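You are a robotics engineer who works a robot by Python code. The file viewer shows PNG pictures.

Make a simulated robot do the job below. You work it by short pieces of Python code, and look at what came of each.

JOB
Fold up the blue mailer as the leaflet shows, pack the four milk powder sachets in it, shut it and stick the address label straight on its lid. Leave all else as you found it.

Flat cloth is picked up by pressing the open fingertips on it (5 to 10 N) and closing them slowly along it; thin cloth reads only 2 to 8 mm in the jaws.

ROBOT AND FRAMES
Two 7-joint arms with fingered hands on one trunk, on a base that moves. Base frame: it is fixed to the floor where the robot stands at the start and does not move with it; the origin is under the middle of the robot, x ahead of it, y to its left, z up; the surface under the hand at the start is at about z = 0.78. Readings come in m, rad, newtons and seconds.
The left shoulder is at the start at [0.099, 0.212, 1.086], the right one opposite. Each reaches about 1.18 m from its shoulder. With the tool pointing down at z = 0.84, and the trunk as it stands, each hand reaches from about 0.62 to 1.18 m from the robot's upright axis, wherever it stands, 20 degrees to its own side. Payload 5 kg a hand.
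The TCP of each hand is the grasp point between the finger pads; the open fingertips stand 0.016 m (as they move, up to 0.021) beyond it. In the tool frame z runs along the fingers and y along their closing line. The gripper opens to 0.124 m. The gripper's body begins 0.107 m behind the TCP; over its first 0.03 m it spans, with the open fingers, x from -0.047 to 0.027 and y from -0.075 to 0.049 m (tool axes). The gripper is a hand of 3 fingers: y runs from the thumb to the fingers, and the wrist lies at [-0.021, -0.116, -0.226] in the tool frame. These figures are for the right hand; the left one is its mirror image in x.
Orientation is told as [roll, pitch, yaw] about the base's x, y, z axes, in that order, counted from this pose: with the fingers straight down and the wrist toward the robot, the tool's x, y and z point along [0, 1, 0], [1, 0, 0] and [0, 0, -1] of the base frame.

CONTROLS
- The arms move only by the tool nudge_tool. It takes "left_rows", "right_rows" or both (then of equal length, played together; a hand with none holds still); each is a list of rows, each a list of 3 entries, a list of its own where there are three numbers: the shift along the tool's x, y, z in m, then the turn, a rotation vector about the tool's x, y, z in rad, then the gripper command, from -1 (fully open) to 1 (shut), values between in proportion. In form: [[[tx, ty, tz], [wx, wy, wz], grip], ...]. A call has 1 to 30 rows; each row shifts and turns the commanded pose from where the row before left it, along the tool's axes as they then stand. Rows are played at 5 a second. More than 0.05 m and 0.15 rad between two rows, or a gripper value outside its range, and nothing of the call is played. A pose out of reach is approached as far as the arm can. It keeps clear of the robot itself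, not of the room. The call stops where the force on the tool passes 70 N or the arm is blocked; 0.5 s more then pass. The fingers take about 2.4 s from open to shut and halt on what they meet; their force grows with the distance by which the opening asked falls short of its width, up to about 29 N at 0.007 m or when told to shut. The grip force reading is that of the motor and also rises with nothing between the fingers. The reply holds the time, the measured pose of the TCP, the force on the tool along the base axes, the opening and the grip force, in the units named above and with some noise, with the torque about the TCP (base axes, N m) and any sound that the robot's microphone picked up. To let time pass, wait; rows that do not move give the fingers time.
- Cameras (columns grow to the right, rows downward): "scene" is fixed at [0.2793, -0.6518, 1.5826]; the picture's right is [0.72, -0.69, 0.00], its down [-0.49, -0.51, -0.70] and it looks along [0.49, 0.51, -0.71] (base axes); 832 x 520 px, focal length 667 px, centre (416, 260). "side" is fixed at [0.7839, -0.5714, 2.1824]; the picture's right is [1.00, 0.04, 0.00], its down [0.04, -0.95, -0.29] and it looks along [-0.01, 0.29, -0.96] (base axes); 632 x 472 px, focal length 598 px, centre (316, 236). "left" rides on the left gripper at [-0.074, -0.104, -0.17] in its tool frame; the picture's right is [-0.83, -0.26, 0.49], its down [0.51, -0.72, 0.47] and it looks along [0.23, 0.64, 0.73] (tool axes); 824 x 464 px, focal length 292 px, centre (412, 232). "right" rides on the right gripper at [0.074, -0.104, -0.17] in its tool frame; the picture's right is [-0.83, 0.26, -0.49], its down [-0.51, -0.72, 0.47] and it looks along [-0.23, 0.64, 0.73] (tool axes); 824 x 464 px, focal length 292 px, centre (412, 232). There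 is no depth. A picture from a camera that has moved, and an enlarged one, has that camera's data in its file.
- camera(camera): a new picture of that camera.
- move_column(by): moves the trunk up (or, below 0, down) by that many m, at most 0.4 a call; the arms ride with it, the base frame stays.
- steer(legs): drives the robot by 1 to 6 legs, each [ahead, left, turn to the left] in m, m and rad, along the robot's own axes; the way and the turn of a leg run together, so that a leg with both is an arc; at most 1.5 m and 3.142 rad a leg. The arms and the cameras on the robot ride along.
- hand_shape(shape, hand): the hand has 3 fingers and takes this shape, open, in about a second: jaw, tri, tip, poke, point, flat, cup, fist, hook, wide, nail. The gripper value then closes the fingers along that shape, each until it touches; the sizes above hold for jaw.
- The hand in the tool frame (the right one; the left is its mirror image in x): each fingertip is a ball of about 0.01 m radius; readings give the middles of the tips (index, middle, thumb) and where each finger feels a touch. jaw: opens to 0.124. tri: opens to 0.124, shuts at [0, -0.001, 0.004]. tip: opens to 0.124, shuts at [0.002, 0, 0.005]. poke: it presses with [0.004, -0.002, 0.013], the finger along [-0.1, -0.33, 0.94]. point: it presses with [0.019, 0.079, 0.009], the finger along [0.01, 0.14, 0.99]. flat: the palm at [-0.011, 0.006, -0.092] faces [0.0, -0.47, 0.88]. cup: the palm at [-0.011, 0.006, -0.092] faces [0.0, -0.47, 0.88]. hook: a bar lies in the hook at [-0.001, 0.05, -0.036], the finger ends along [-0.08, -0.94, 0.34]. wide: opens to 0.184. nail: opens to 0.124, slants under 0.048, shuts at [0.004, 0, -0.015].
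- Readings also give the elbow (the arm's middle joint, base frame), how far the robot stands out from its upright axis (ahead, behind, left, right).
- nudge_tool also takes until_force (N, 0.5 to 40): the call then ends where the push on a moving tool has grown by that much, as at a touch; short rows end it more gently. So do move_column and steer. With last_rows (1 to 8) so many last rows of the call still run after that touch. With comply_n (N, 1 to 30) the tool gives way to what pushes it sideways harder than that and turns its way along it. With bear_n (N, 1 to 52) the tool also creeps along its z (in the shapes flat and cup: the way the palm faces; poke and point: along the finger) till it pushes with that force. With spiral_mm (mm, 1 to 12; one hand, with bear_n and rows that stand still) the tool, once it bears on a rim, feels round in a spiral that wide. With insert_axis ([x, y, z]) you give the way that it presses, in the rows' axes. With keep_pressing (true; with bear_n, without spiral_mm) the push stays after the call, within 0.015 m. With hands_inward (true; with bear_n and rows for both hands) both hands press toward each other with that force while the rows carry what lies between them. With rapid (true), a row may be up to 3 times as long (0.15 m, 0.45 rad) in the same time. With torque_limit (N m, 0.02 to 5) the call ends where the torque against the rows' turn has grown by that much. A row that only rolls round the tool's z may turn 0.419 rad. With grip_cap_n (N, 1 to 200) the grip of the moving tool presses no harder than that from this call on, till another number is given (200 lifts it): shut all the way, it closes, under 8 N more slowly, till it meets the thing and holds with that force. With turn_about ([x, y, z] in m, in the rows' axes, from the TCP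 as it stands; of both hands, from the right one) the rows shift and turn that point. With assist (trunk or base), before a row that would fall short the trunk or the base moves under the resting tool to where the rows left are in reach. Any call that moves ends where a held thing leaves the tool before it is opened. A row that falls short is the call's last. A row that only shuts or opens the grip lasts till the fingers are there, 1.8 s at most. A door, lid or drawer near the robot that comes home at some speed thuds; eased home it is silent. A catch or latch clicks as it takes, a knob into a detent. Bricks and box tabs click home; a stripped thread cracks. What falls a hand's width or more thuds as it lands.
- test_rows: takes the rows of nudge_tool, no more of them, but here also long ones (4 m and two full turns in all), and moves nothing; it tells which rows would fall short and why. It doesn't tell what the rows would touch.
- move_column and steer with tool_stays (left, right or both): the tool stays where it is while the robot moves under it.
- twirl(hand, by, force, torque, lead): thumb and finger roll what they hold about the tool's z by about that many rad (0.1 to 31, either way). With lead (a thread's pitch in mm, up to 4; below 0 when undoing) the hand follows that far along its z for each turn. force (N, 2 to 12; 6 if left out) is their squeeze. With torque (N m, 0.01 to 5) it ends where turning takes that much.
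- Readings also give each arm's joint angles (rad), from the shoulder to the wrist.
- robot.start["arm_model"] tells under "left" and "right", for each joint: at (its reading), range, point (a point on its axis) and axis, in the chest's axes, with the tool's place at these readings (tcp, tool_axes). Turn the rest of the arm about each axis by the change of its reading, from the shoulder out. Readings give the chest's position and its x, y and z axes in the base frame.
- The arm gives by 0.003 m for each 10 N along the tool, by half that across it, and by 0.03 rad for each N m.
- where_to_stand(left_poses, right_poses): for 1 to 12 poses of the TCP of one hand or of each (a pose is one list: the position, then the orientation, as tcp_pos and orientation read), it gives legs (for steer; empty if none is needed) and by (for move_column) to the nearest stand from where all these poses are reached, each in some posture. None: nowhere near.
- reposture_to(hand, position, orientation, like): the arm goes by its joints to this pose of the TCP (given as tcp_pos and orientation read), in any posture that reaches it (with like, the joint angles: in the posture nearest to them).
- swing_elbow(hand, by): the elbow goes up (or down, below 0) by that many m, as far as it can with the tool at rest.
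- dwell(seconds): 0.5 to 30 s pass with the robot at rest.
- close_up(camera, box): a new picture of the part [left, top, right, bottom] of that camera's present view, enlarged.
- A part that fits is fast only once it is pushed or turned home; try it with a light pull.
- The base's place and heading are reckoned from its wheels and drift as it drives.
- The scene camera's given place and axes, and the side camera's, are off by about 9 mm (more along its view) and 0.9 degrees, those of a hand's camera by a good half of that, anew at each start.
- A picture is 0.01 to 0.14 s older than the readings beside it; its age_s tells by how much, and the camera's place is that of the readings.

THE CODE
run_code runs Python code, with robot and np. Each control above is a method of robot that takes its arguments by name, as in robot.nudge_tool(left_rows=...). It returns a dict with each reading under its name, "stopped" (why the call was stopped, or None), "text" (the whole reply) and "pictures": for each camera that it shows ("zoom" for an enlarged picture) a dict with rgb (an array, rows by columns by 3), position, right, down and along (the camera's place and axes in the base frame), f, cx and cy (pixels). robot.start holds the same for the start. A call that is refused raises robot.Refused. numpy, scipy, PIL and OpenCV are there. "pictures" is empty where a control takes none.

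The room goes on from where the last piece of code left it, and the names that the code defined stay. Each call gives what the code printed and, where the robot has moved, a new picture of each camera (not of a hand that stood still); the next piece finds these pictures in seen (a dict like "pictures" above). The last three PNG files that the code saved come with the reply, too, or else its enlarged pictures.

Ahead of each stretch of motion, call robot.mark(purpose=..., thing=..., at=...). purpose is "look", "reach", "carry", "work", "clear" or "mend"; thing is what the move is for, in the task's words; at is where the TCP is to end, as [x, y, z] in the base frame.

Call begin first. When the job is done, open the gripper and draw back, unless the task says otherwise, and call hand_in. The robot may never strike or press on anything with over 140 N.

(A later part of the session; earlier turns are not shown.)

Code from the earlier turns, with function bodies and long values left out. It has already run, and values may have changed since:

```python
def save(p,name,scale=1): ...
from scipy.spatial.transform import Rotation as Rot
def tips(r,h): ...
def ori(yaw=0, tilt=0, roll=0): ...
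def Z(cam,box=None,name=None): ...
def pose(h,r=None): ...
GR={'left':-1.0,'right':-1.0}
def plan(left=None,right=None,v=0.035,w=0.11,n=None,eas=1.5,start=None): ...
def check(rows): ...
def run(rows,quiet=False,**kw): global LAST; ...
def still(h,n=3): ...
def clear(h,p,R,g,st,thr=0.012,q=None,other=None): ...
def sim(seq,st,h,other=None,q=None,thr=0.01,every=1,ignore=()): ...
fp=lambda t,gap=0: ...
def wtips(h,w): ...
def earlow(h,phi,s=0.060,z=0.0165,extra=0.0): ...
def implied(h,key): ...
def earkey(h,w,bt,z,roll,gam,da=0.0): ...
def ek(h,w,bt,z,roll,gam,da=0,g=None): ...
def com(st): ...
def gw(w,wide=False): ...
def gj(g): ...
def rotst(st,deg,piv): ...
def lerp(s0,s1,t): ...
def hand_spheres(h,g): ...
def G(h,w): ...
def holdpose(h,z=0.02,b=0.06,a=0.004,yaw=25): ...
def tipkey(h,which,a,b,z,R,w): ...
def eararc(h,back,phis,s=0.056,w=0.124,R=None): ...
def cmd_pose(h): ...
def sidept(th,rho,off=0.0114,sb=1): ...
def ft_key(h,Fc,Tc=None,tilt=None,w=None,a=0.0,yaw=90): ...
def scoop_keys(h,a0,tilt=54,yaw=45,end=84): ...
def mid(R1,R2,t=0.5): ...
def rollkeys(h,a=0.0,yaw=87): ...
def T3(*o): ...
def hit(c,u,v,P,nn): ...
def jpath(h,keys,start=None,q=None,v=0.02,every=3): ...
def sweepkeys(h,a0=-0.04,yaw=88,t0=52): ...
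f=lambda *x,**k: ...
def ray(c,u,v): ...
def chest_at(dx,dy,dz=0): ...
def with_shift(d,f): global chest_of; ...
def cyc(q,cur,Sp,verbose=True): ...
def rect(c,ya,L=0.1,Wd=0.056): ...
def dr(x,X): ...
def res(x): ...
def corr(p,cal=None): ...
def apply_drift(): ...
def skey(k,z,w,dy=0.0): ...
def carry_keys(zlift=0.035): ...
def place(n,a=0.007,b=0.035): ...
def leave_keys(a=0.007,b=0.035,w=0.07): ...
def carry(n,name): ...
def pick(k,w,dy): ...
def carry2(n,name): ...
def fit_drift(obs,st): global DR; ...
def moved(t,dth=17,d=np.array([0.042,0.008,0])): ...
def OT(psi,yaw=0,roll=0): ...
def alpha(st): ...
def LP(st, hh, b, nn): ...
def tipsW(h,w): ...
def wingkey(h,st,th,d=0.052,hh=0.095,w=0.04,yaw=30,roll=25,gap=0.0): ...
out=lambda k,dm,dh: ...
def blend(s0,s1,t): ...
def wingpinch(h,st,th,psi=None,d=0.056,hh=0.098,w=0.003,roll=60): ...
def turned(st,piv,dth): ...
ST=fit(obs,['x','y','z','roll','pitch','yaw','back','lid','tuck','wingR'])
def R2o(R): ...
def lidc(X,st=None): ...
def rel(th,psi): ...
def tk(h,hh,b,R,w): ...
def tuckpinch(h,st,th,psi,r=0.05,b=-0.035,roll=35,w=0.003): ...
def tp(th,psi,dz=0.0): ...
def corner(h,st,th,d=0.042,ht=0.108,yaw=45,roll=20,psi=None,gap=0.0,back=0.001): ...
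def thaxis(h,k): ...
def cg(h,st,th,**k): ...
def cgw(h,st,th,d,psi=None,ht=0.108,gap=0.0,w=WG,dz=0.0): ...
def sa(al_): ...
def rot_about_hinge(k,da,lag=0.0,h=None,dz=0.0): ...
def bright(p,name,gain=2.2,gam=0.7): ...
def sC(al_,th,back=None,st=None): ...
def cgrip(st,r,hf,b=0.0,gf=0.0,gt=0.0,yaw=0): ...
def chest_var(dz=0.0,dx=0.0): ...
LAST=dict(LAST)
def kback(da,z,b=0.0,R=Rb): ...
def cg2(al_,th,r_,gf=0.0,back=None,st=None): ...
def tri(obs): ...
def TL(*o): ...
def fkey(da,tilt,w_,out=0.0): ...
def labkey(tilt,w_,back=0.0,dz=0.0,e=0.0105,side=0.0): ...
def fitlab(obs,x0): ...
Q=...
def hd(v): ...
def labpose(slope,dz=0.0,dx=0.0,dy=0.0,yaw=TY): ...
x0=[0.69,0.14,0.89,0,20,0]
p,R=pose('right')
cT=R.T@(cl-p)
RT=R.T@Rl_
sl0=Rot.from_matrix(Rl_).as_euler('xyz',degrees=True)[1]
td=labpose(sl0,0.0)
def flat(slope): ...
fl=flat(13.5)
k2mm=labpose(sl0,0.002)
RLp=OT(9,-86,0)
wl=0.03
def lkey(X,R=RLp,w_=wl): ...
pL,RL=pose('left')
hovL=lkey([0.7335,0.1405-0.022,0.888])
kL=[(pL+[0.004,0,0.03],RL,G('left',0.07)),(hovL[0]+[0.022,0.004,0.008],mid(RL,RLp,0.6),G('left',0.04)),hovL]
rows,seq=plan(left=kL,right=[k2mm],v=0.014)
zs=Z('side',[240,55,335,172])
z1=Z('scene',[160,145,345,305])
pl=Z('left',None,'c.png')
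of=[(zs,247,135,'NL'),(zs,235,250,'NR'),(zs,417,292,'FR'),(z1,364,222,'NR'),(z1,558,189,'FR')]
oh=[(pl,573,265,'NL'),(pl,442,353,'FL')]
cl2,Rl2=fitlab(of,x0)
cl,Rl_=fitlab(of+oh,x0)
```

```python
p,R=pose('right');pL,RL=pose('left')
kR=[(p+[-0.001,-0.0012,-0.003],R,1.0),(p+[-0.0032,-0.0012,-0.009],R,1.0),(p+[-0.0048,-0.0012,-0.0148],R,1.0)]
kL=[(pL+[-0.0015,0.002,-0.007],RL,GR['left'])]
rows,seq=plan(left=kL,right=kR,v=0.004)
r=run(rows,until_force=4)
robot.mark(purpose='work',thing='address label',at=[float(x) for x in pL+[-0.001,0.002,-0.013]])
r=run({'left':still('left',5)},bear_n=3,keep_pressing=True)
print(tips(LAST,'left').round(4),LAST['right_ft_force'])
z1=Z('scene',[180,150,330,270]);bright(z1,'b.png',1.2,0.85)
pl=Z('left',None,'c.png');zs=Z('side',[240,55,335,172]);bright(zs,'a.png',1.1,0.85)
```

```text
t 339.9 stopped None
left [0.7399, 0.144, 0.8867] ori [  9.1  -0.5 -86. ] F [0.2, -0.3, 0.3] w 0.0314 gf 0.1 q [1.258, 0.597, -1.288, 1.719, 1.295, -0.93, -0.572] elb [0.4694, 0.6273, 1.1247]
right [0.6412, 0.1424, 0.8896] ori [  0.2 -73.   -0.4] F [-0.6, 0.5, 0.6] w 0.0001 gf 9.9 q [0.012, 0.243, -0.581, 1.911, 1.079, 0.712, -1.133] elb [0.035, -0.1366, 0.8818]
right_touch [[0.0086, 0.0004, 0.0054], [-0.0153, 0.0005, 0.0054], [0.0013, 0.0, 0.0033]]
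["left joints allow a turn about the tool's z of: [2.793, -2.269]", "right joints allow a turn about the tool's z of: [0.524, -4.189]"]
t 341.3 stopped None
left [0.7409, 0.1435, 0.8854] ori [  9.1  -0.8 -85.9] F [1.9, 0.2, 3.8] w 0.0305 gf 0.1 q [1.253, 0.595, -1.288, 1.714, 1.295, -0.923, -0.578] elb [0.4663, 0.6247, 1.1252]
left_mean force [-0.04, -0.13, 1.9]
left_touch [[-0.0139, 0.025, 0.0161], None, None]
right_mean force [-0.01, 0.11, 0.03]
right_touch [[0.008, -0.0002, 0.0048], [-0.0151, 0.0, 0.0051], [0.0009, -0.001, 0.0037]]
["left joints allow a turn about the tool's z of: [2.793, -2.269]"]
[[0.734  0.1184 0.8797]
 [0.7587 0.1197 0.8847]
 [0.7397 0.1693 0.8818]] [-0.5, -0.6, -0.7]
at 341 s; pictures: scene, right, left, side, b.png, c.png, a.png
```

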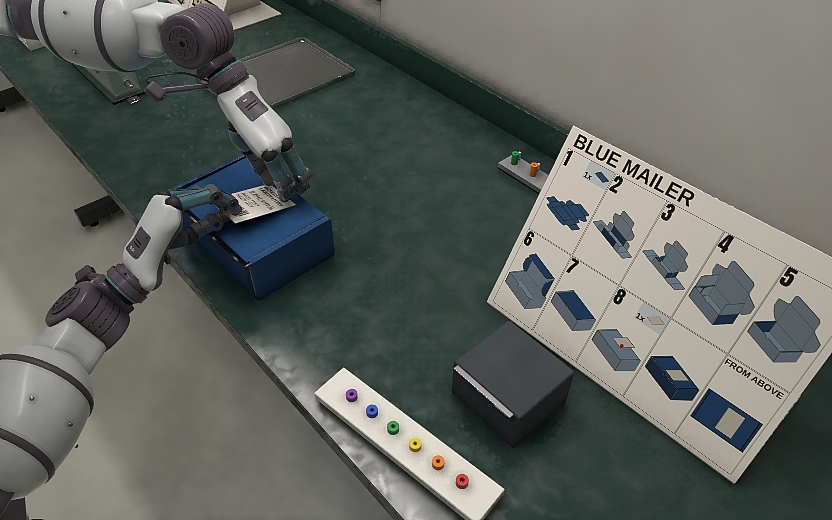

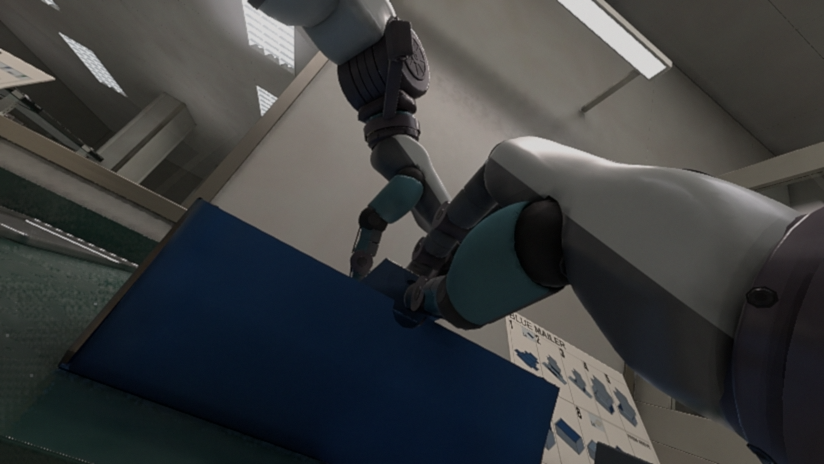

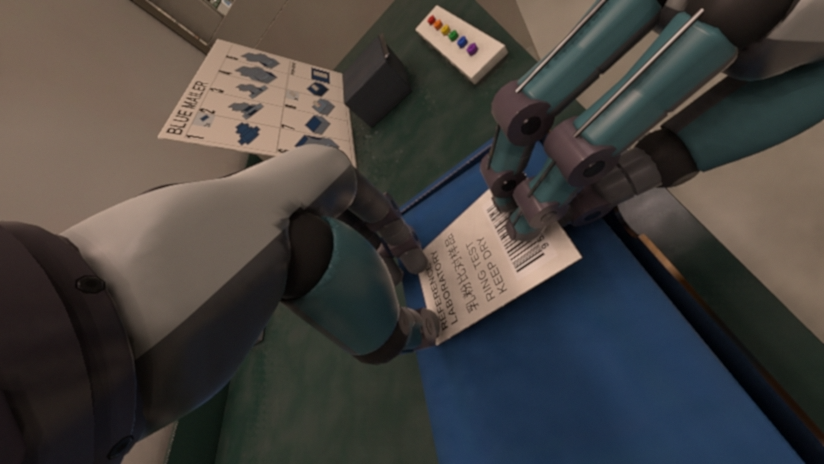

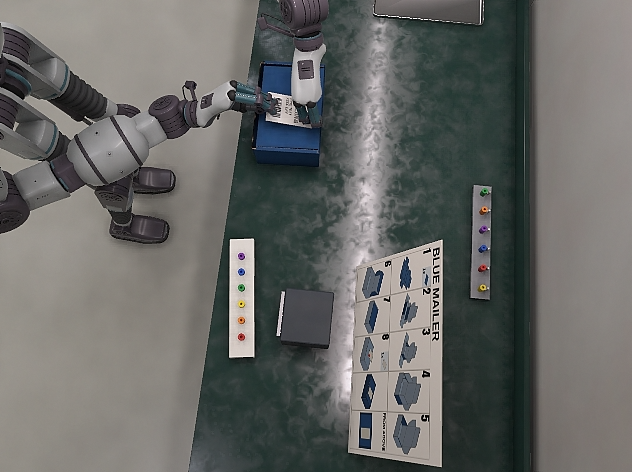

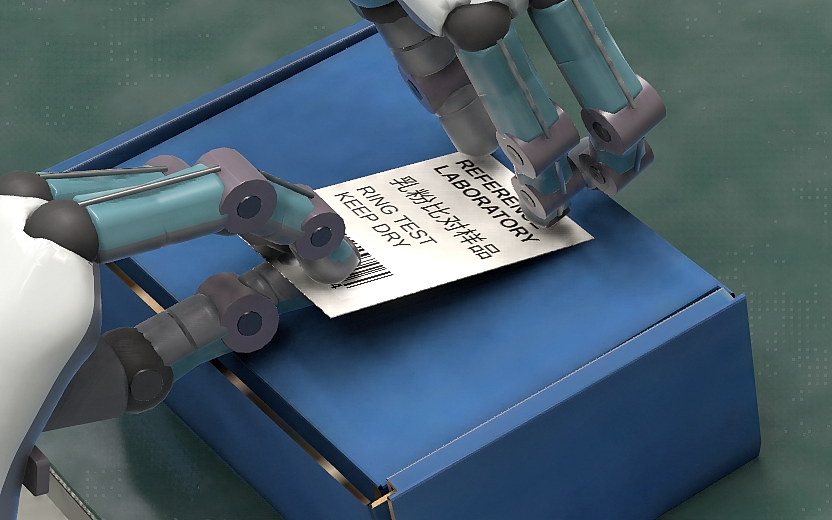

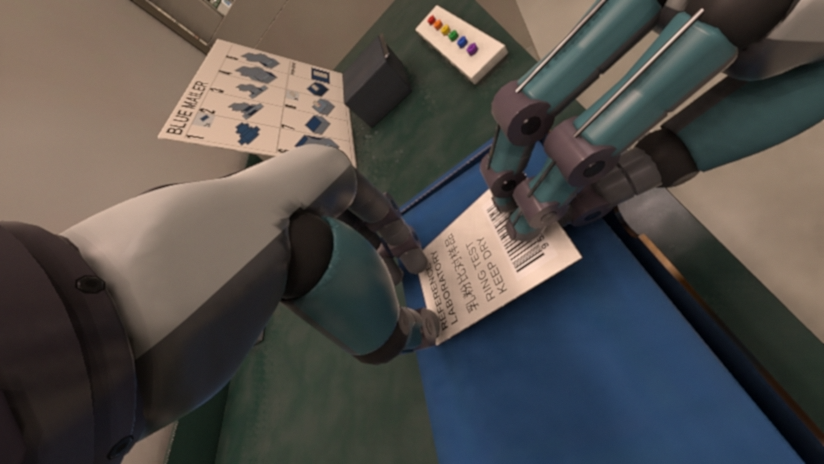

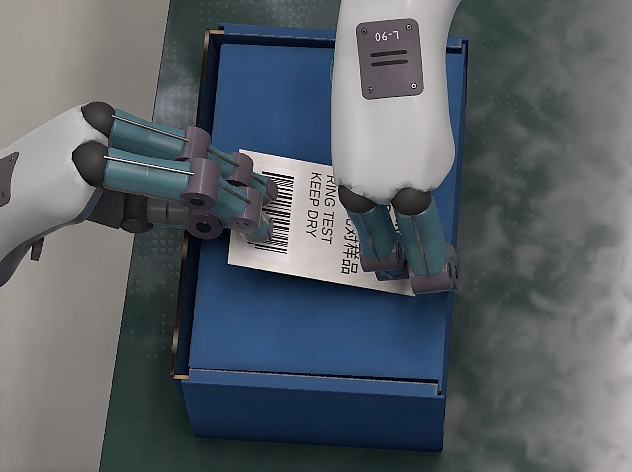

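```python
p,R=pose('right')
kR=[(p+R[:,1]*0.004,R,G('right',0.006)),(p+R[:,1]*0.0075+[-0.004,0,0],R,G('right',0.013)),(p+R[:,1]*0.0075+[-0.022,0,0.0],R,G('right',0.013)),(p+R[:,1]*0.0075+[-0.042,0,0.006],R,G('right',0.013))]
robot.mark(purpose='clear',thing='address label',at=[float(x) for x in kR[-1][0]])
rows,seq=plan(right=kR,v=0.004,start={'right':(p,R,G('right',0.003))});print(len(rows['right']),[round(x[2],3) for x in rows['right']])
# the opening changes in two clear steps
for i,x in enumerate(rows['right']): x[2]=G('right',0.006) if i<2 else G('right',0.013)
r=run(rows);print(LAST['left_ft_force'],LAST.get('left_touch'),tips(LAST,'left').round(4))
z1=Z('scene',[180,150,330,270]);bright(z1,'b.png',1.2,0.85)
pl=Z('left',None,'c.png');zs=Z('side',[240,55,335,172]);bright(zs,'a.png',1.1,0.85)
```

```text
14 [0.958, 0.926, 0.859, 0.859, 0.859, 0.859, 0.859, 0.859, 0.859, 0.859, 0.859, 0.859, 0.859, 0.859]
t 344.5 stopped None
right [0.6012, 0.1428, 0.9025] ori [  0.2 -73.   -0.2] F [0.0, 0.2, -0.1] w 0.0131 gf 0.0 q [-0.061, 0.265, -0.599, 1.99, 1.072, 0.731, -1.164] elb [0.0005, -0.1476, 0.8902]
left_touch [[-0.0133, 0.0257, 0.0163], None, None]
["right joints allow a turn about the tool's z of: [0.524, -4.014]"]
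[0.9, -0.1, 4.2] [[-0.0133, 0.0257, 0.0163], None, None] [[0.7346 0.1188 0.8742]
 [0.7581 0.1195 0.8796]
 [0.7391 0.1691 0.8767]]
at 344 s; pictures: scene, right, left, side, b.png, c.png, a.png
```

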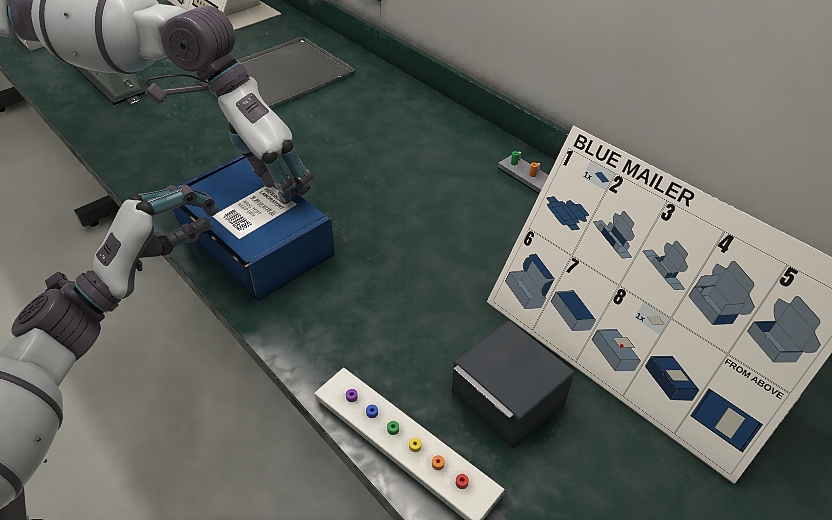

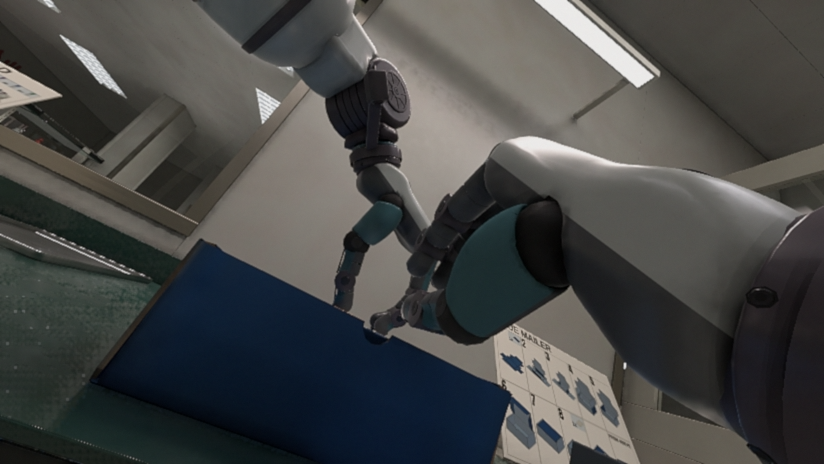

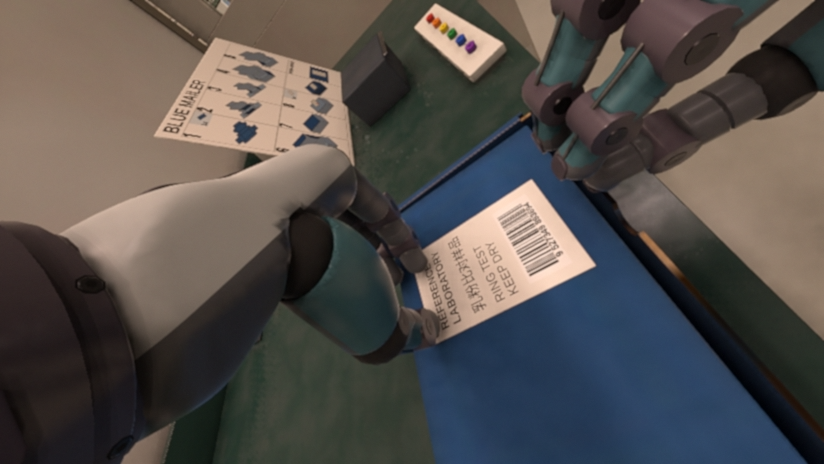

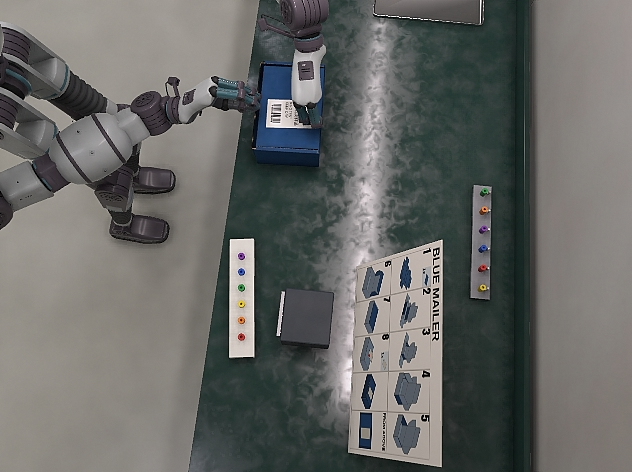

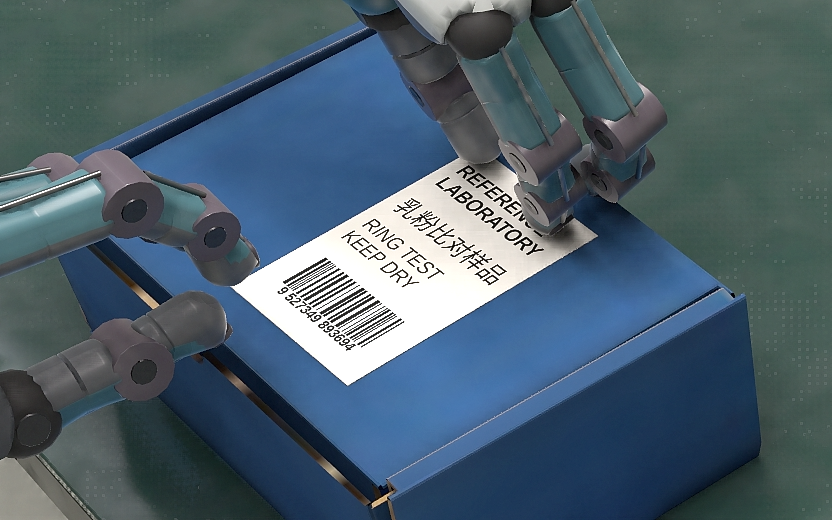

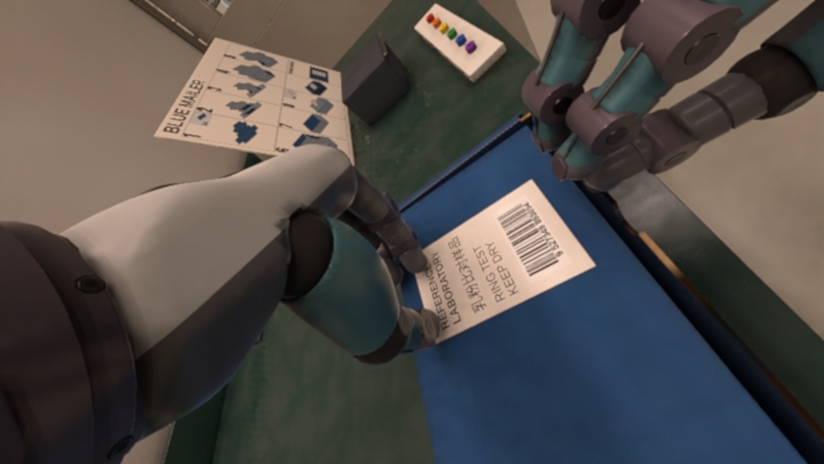

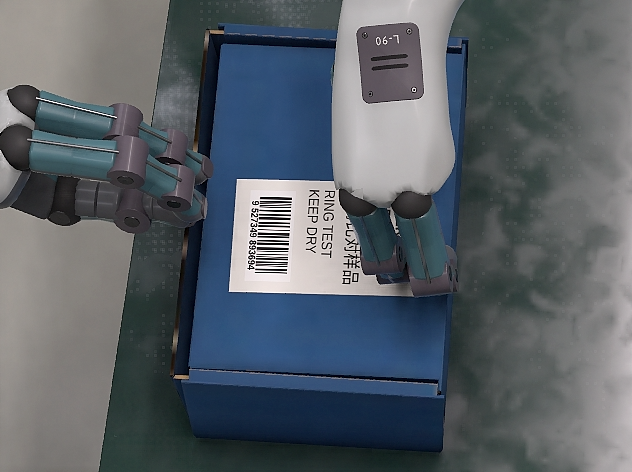

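```python
za=Z('side',[255,88,315,138]);bright(za,'a.png',1.1,0.85)
zb2=Z('scene',[205,180,305,245]);bright(zb2,'b.png',1.2,0.85)
zl=Z('left',[400,160,620,360]);save(zl,'c.png')
of=[(zs,237,179,'NL'),(zs,229,292,'NR'),(z1,347,386,'NR'),(z1,598,236,'FR')]
oh=[(pl,595,266,'NL'),(pl,531,180,'NR')]
cl,Rl_=fitlab(of+oh,[0.6875,0.14,0.862,0,-1,0])
```

```text
centre [0.6888 0.1402 0.8616] rpy [ 0.1 -1.7  1.1] res [0.5 0.4 0.8 0.8 0.9 1. ]
at 344 s; pictures: a.png, b.png, c.png
```

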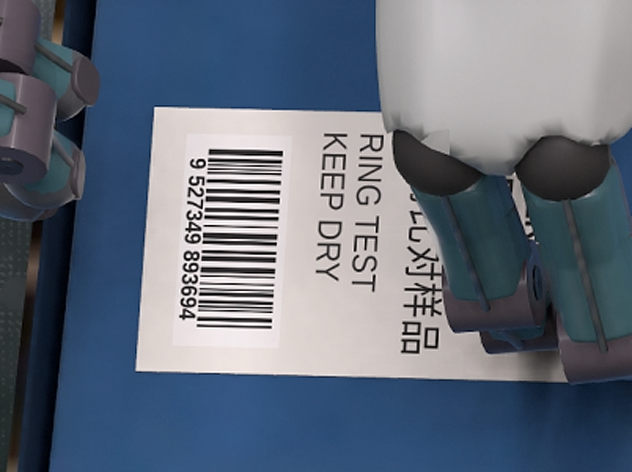

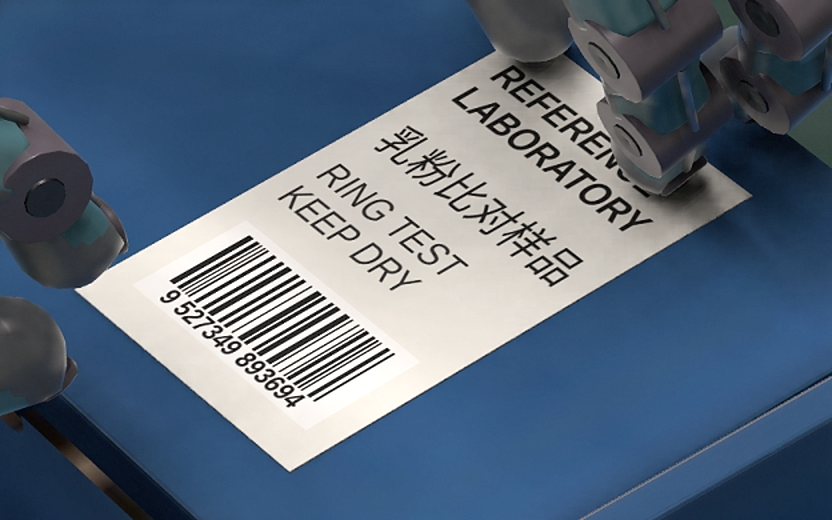

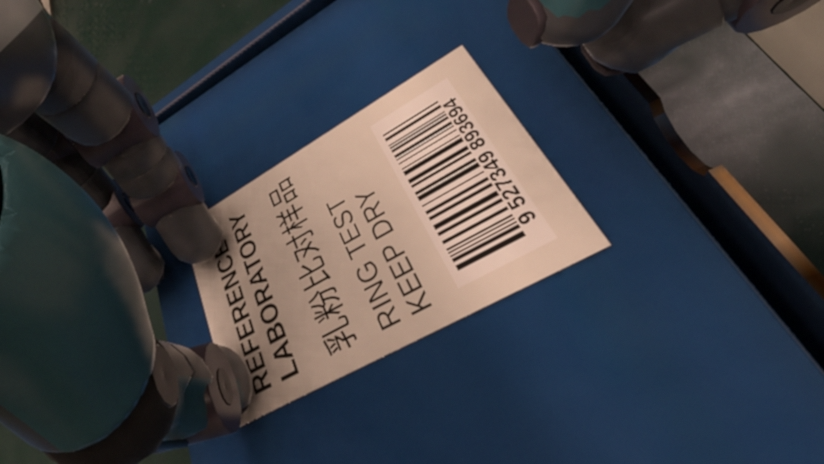

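```python
p,R=pose('right');Ft=np.mean(np.array(LAST['right_fingertips'])[:2],0)
def rk(X): return (np.array(X)-R@Ft,R,GR['right'])
kR=[rk([0.588,0.138,0.895]),rk([0.585,0.138,0.862]),rk([0.589,0.138,0.847])]
rows,seq=plan(right=kR,v=0.015)
sim(seq,ST,'right',thr=0.012)
robot.mark(purpose='reach',thing='front wall of the mailer (stop while wiping)',at=[float(x) for x in kR[-1][0]])
r=run(rows,until_force=4)
# left: level thumb and index, press harder
pL,RL=cmd_pose('left');it=np.array(LAST['left_fingertips'])[0];I0=pL+RL@it
RL2=Rot.from_euler('x',-3.0,degrees=True).as_matrix()@RL
k=(I0-RL2@it,RL2,GR['left']);print([(k[0]+k[1]@np.array(t)).round(4) for t in LAST['left_fingertips']])
robot.mark(purpose='work',thing='address label',at=[0.648,0.1425,0.877])
rows,seq=plan(left=[k],n=3,start={'left':(pL,RL,GR['left'])});rows['left']+=still('left',4)
r=run(rows,bear_n=8);print(LAST['left_wrist_torque'],tips(LAST,'left').round(4))
```

```text
right 0 [0.595 0.143 0.899]  {'thbT-front': 12}
right 4 [0.576 0.142 0.85 ]  {'midT-front': 8, 'idxT-front': 8}
right 5 [0.577 0.142 0.839]  {'midT-front': 7, 'idxT-front': 7}
right 6 [0.58  0.142 0.833]  {'midT-front': 5, 'idxT-front': 5}
right end q [-0.05  0.3  -0.66  1.84  0.98  0.87 -1.02] elbow [ 0.01 -0.16  0.89]
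t 348.2 stopped None
right [0.5812, 0.1416, 0.8327] ori [  0.2 -73.   -0.4] F [0.7, -0.4, -0.4] w 0.0131 gf 0.1 q [-0.049, 0.302, -0.66, 1.838, 0.981, 0.874, -1.018] elb [0.0055, -0.1622, 0.8945]
left_touch [[-0.0142, 0.0267, 0.0172], None, None]
["right joints allow a turn about the tool's z of: [0.698, -4.363]"]
[array([0.7339, 0.1196, 0.8742]), array([0.7582, 0.1207, 0.8791]), array([0.7391, 0.1702, 0.8744])]
t 349.9 stopped None
left [0.7397, 0.1448, 0.8818] ori [  8.9  -3.4 -86.2] F [-0.7, 0.7, 8.2] w 0.03 gf 0.1 q [1.227, 0.607, -1.271, 1.709, 1.332, -0.888, -0.623] elb [0.4592, 0.6317, 1.1168]
left_mean force [-0.53, 0.71, 9.55]
left_touch [None, None, [-0.0041, -0.0301, 0.0162]]
right_mean force [0.2, -0.15, -0.13]
["left joints allow a turn about the tool's z of: [2.793, -2.967]"]
[0.23, 0.02, 0.01] [[0.7339 0.1187 0.8792]
 [0.7576 0.1209 0.8814]
 [0.739  0.1709 0.8767]]
at 350 s; pictures: scene, right, side
```

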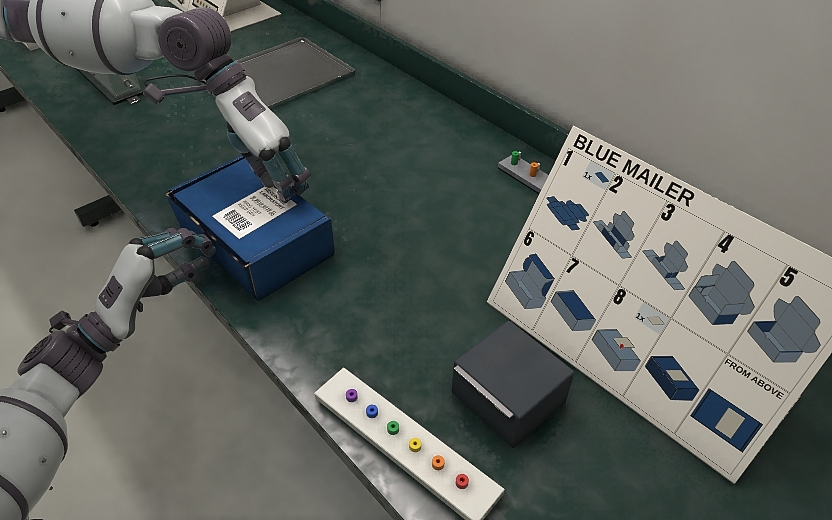

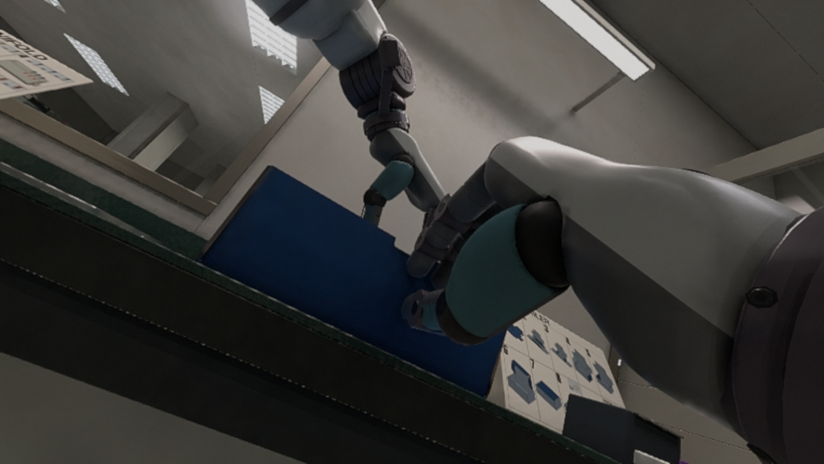

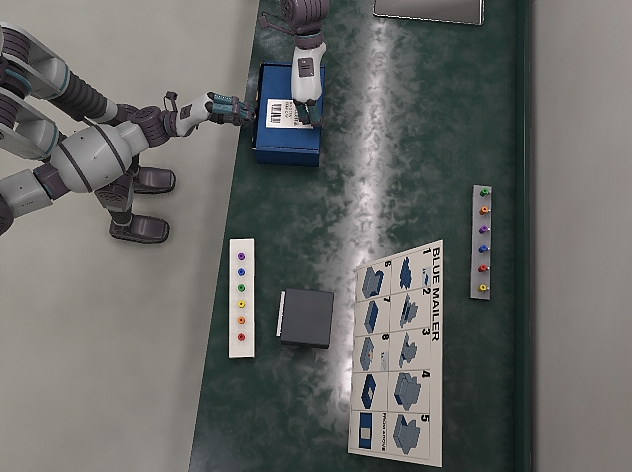

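```python
pL,RL=cmd_pose('left');tt=np.array(LAST['left_fingertips'])[2];T0=pL+RL@tt
RL3=Rot.from_euler('x',1.4,degrees=True).as_matrix()@RL
p1=T0-RL3@tt
ks=[(p1+[-0.003,-0.001,0],RL3,GR['left']),(p1+[-0.03,-0.004,-0.0009],RL3,GR['left'])]
rows,seq=plan(left=ks,v=0.006,start={'left':(pL,RL,GR['left'])})
r=run(rows,bear_n=8);print(LAST['left_wrist_torque'],tips(LAST,'left').round(4),LAST['right_ft_force'])
zs=Z('side',[240,55,335,172]);bright(zs,'a.png',1.1,0.85)
z1=Z('scene',[180,150,330,270]);bright(z1,'b.png',1.2,0.85)
```

```text
t 351.8 stopped None
left [0.7128, 0.1406, 0.8802] ori [  9.3  -2.4 -86.2] F [3.3, 0.3, 9.7] w 0.0315 gf 0.1 q [1.213, 0.623, -1.285, 1.784, 1.26, -0.897, -0.548] elb [0.4538, 0.6366, 1.1162]
left_touch [None, None, [-0.0055, -0.0288, 0.0165]]
["left joints allow a turn about the tool's z of: [2.967, -2.967]"]
[0.25, 0.0, -0.09] [[0.707  0.1145 0.8771]
 [0.7307 0.1167 0.8795]
 [0.7101 0.1657 0.8759]] [0.5, -0.4, 0.6]
at 352 s; pictures: scene, left, side, a.png, b.png
```

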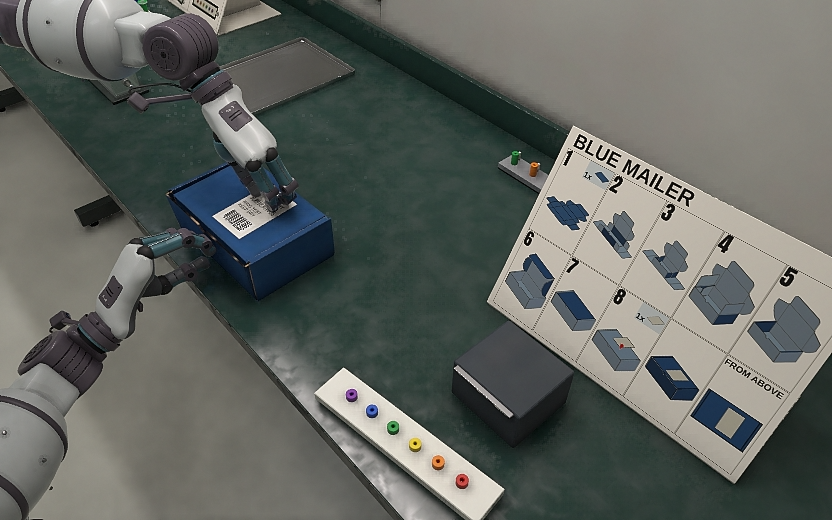

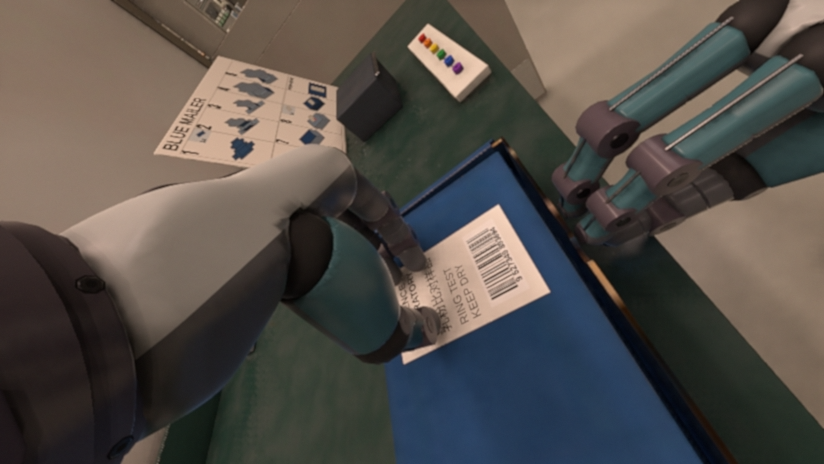

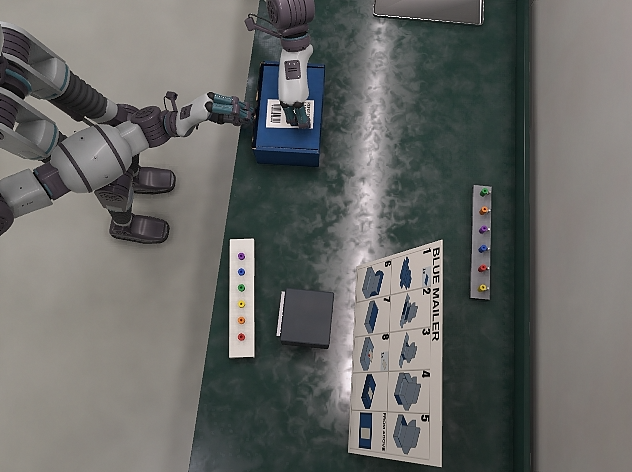

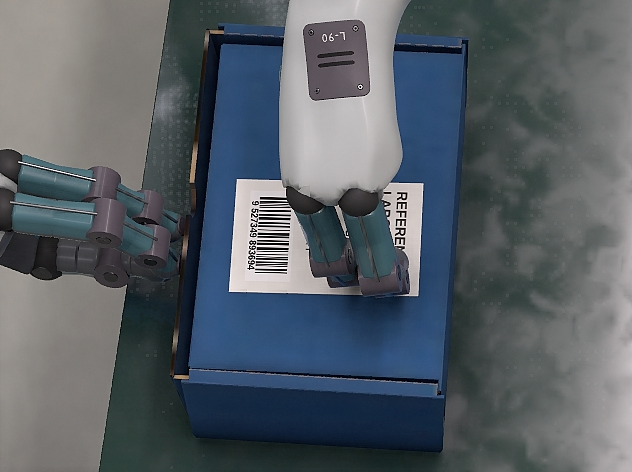

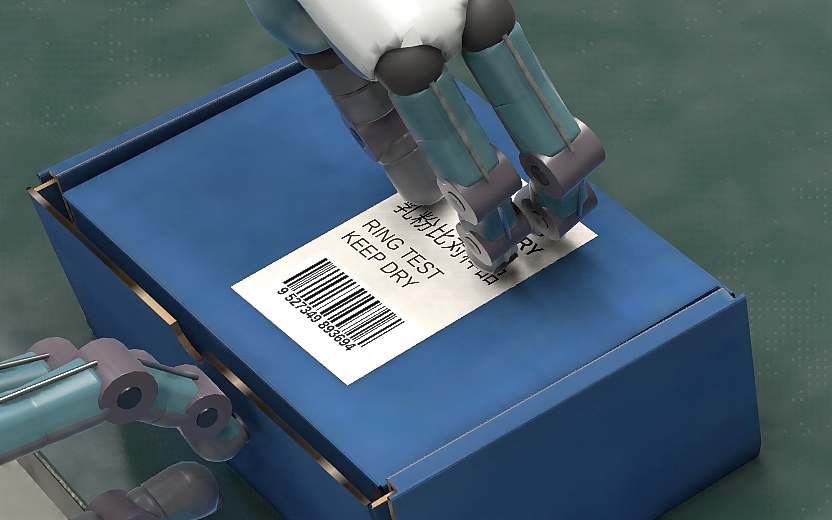

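```python
pL,RL=cmd_pose('left');tt=np.array(LAST['left_fingertips'])[2];T0=pL+RL@tt;print(T0)
RL4=Rot.from_euler('x',-1.5,degrees=True).as_matrix()@RL
def tkey(x,y): return (np.array([x,y,T0[2]+(x-T0[0])*0.029])-RL4@tt,RL4,GR['left'])
ks=[tkey(0.675,0.165),tkey(0.643,0.162),tkey(0.642,0.119),tkey(0.688,0.117),tkey(0.733,0.120),tkey(0.729,0.140),tkey(0.686,0.141)]
rows,seq=plan(left=ks,v=0.010,start={'left':(pL,RL,GR['left'])});print(len(rows['left']))
sim(seq,ST,'left',thr=0.004,ignore=('-lid','thbT'))
robot.mark(purpose='work',thing='address label',at=[float(x) for x in ks[-1][0]])
r=run(rows,bear_n=8);print(LAST['left_wrist_torque'],tips(LAST,'left').round(4),LAST['right_ft_force'])
zs=Z('side',[240,55,335,172]);bright(zs,'a.png',1.1,0.85)
z1=Z('scene',[180,150,330,270]);bright(z1,'b.png',1.2,0.85)
```

```text
[0.7099 0.1656 0.8713]
28
left end q [ 1.18  0.61 -1.28  1.82  1.2  -0.88 -0.49] elbow [0.45 0.63 1.1 ]
t 357.9 stopped None
left [0.6899, 0.1164, 0.8797] ori [  9.3  -3.5 -86.2] F [5.3, -0.7, 14.6] w 0.0304 gf 0.0 q [1.168, 0.6, -1.257, 1.829, 1.189, -0.909, -0.485] elb [0.4442, 0.6292, 1.0979]
left_touch [None, None, [-0.0035, -0.0319, 0.0165]]
["left joints allow a turn about the tool's z of: [3.142, -2.967]"]
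[0.44, -0.06, -0.15] [[0.6841 0.0903 0.8771]
 [0.7078 0.0925 0.8794]
 [0.6909 0.1434 0.8742]] [1.0, -0.8, -0.4]
at 358 s; pictures: scene, left, side, a.png, b.png
```

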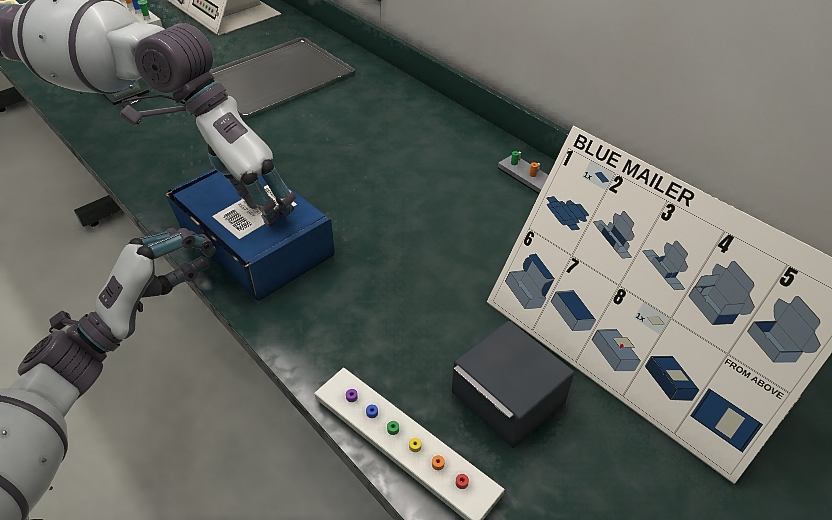

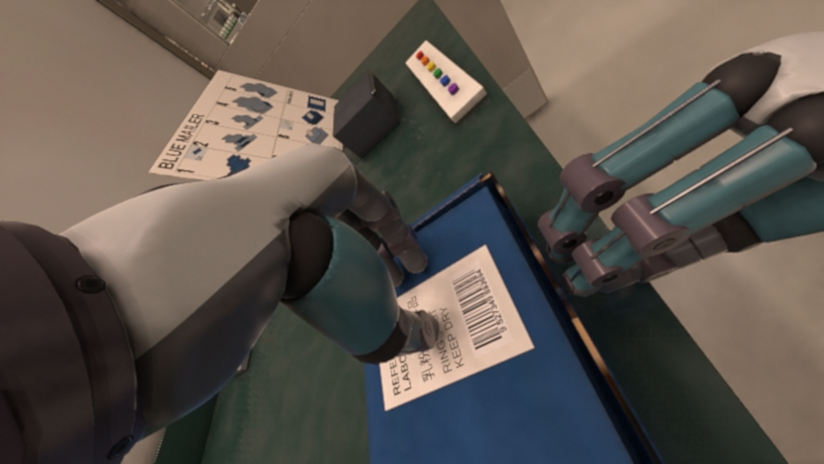

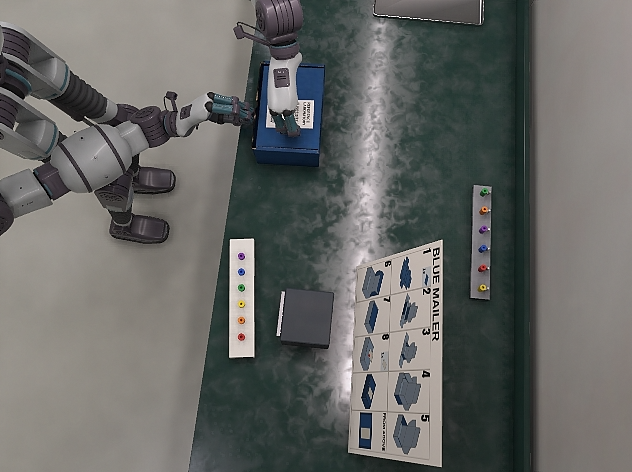

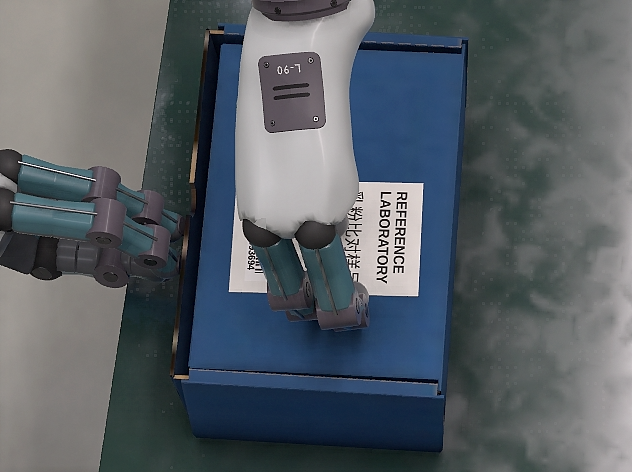

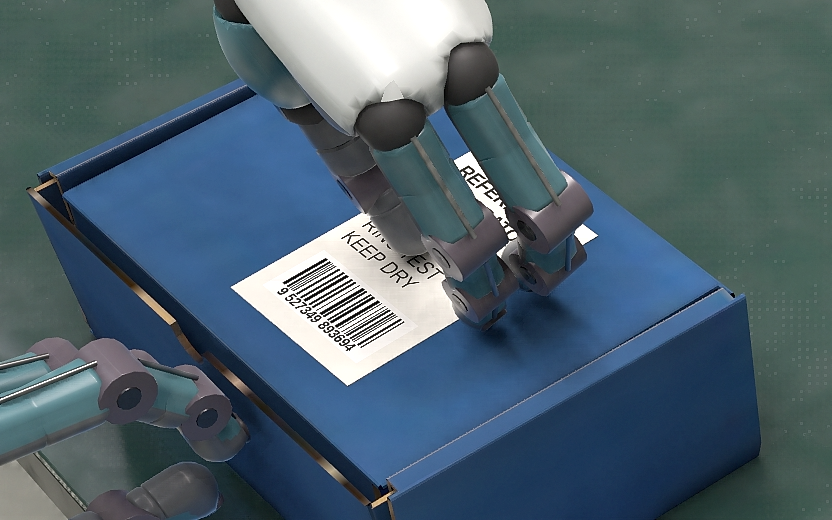

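```python
p,R=pose('right')
robot.mark(purpose='work',thing='front wall of the mailer',at=[float(x) for x in p+[0.009,0,0]])
rows,seq=plan(right=[(p+[0.009,0,0.0],R,GR['right'])],n=5,eas=0)
r=run(rows,until_force=6.5);print(LAST['left_ft_force'])
z1=Z('side',[245,130,285,170]);bright(z1,'a.png',1.6)
zs=Z('side',[240,55,335,172]);bright(zs,'b.png',1.1,0.85)
```

```text
t 360.3 stopped None
right [0.5876, 0.14, 0.8325] ori [  0.3 -73.1  -0.4] F [-2.9, 0.9, 1.1] w 0.0127 gf 0.0 q [-0.037, 0.297, -0.656, 1.826, 0.983, 0.867, -1.011] elb [0.0115, -0.1597, 0.8939]
left_touch [None, None, [-0.0062, -0.0299, 0.0155]]
right_touch [[0.0141, 0.0166, 0.0172], None, None]
["right joints allow a turn about the tool's z of: [0.698, -4.363]"]
[0.8, 1.6, 12.7]
at 360 s; pictures: scene, right, side, a.png, b.png
```

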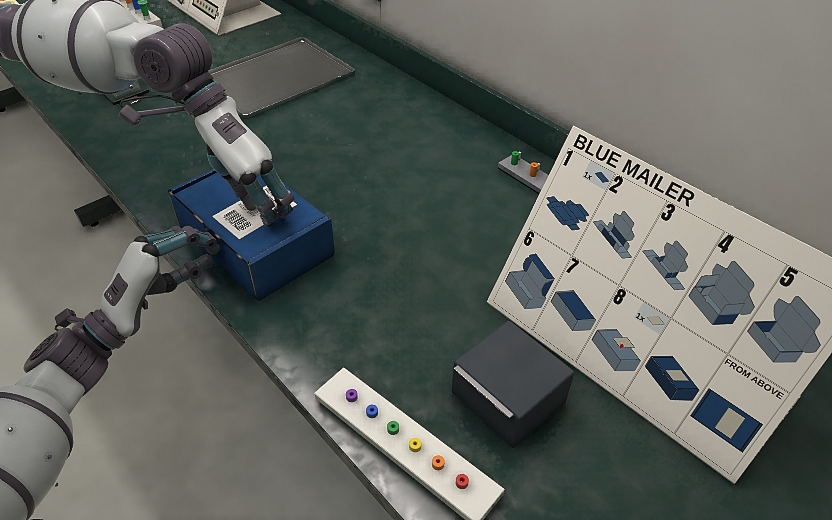

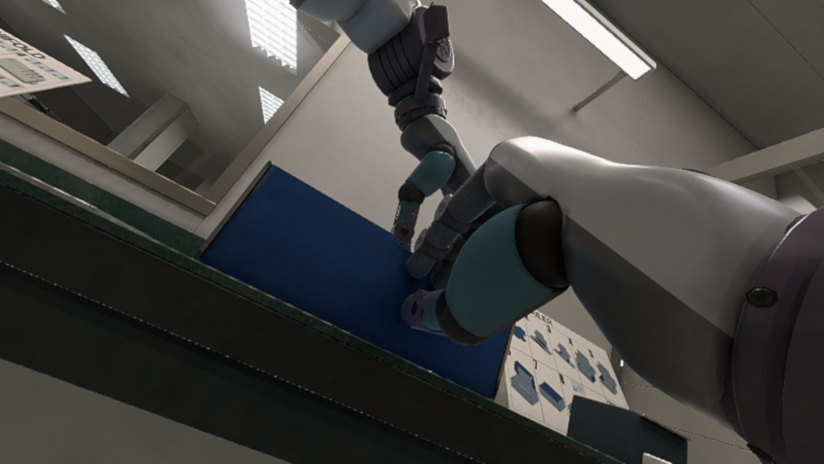

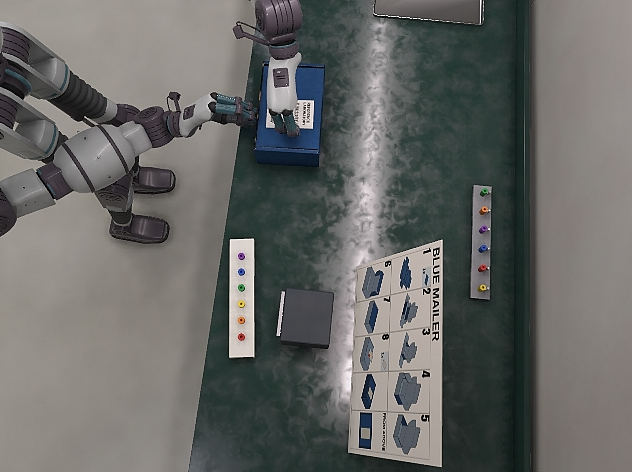

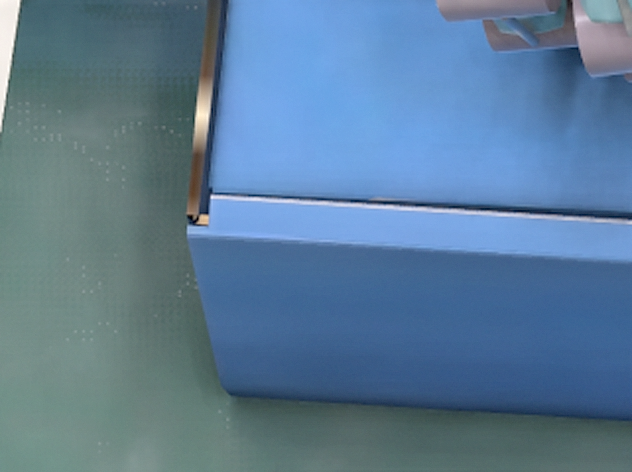

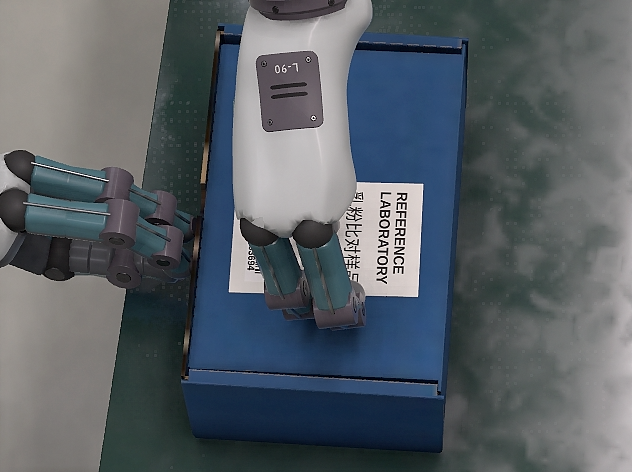

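```python
pR,RR=cmd_pose('right');pL,RL=cmd_pose('left')
kR=[(pR+[-0.016,0,0.002],RR,GR['right']),(pR+[-0.03,-0.03,0.06],ori(4,68,0),G('right',0.04)),(np.array([0.565,-0.04,1.00]),ori(12,58,0),-1.0)]
kL=[(pL+[0,0,0.004],RL,GR['left']),(pL+[0,0.01,0.05],RL,G('left',0.05)),(np.array([0.69,0.34,1.04]),ori(-60,12,0),-1.0)]
rows,seq=plan(left=kL,right=kR,v=0.022,start={'left':(pL,RL,GR['left']),'right':(pR,RR,GR['right'])})
# the left holds the box until the right has eased off
rows['left']=still('left',2)+rows['left'];rows['right']=rows['right']+[[[0,0,0],[0,0,0],-1.0]]*2
for h in('left','right'): sim(seq,ST,h,thr=0.012)
check(rows)
```

```text
left 0 [0.688 0.116 0.882]  {'thbT-lid': 6, 'idxT-lid': 7, 'midT-lid': 10}
left end q [ 1.14  1.1  -0.98  2.06  1.49 -0.83 -0.27] elbow [0.31 0.8  1.2 ]
right 0 [0.58  0.14  0.833]  {'midT-front': 5, 'idxT-front': 5}
right end q [-0.32  0.74 -0.15  2.43  1.99  0.42 -1.52] elbow [-0.04 -0.36  1.03]
17 rows: every row is in reach
left fingertips at the last pose, as now bent (base frame): [[0.695, 0.316, 1.04], [0.716, 0.328, 1.039], [0.676, 0.362, 1.029]]
right fingertips at the last pose, as now bent (base frame): [[0.577, -0.028, 1.012], [0.582, -0.05, 1.012], [0.56, -0.039, 0.983]]
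at 360 s; pictures: scene, side
```

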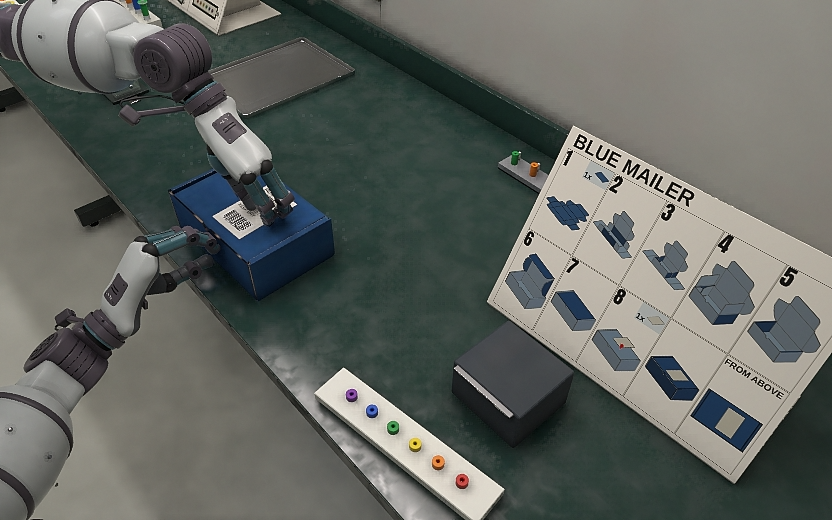

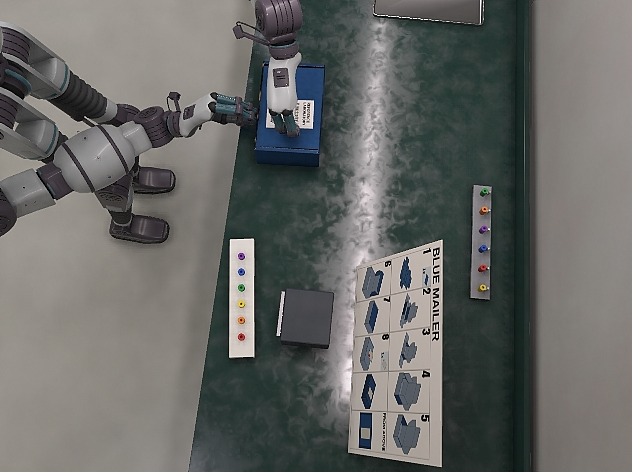

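```python
robot.mark(purpose='clear',thing='shut and labelled mailer',at=[float(x) for x in kR[-1][0]])
r=run(rows)
zs=Z('side',[240,55,335,172]);bright(zs,'a.png',1.3,0.85)
z1=Z('scene',[160,145,345,305]);bright(z1,'b.png',1.4,0.85)
z2=Z('side',[245,130,285,170]);bright(z2,'c.png',1.6)
```

```text
t 365.1 stopped None
left [0.6913, 0.3419, 1.0392] ori [ -0.6 -12.5 -59.8] F [-0.8, -0.7, 0.1] w 0.1516 gf 0.1 q [1.117, 1.098, -0.958, 2.058, 1.503, -0.833, -0.279] elb [0.3073, 0.8005, 1.2013]
right [0.5665, -0.0372, 0.9998] ori [ -0.2 -57.9  12.3] F [0.1, -0.4, -0.7] w 0.1573 gf 0.0 q [-0.326, 0.695, -0.124, 2.431, 2.035, 0.379, -1.587] elb [-0.0511, -0.3447, 1.0146]
["left joints allow a turn about the tool's z of: [3.142, -2.793]", "right joints allow a turn about the tool's z of: [1.047, -1.222]"]
at 366 s; pictures: scene, right, left, side, a.png, b.png, c.png
```

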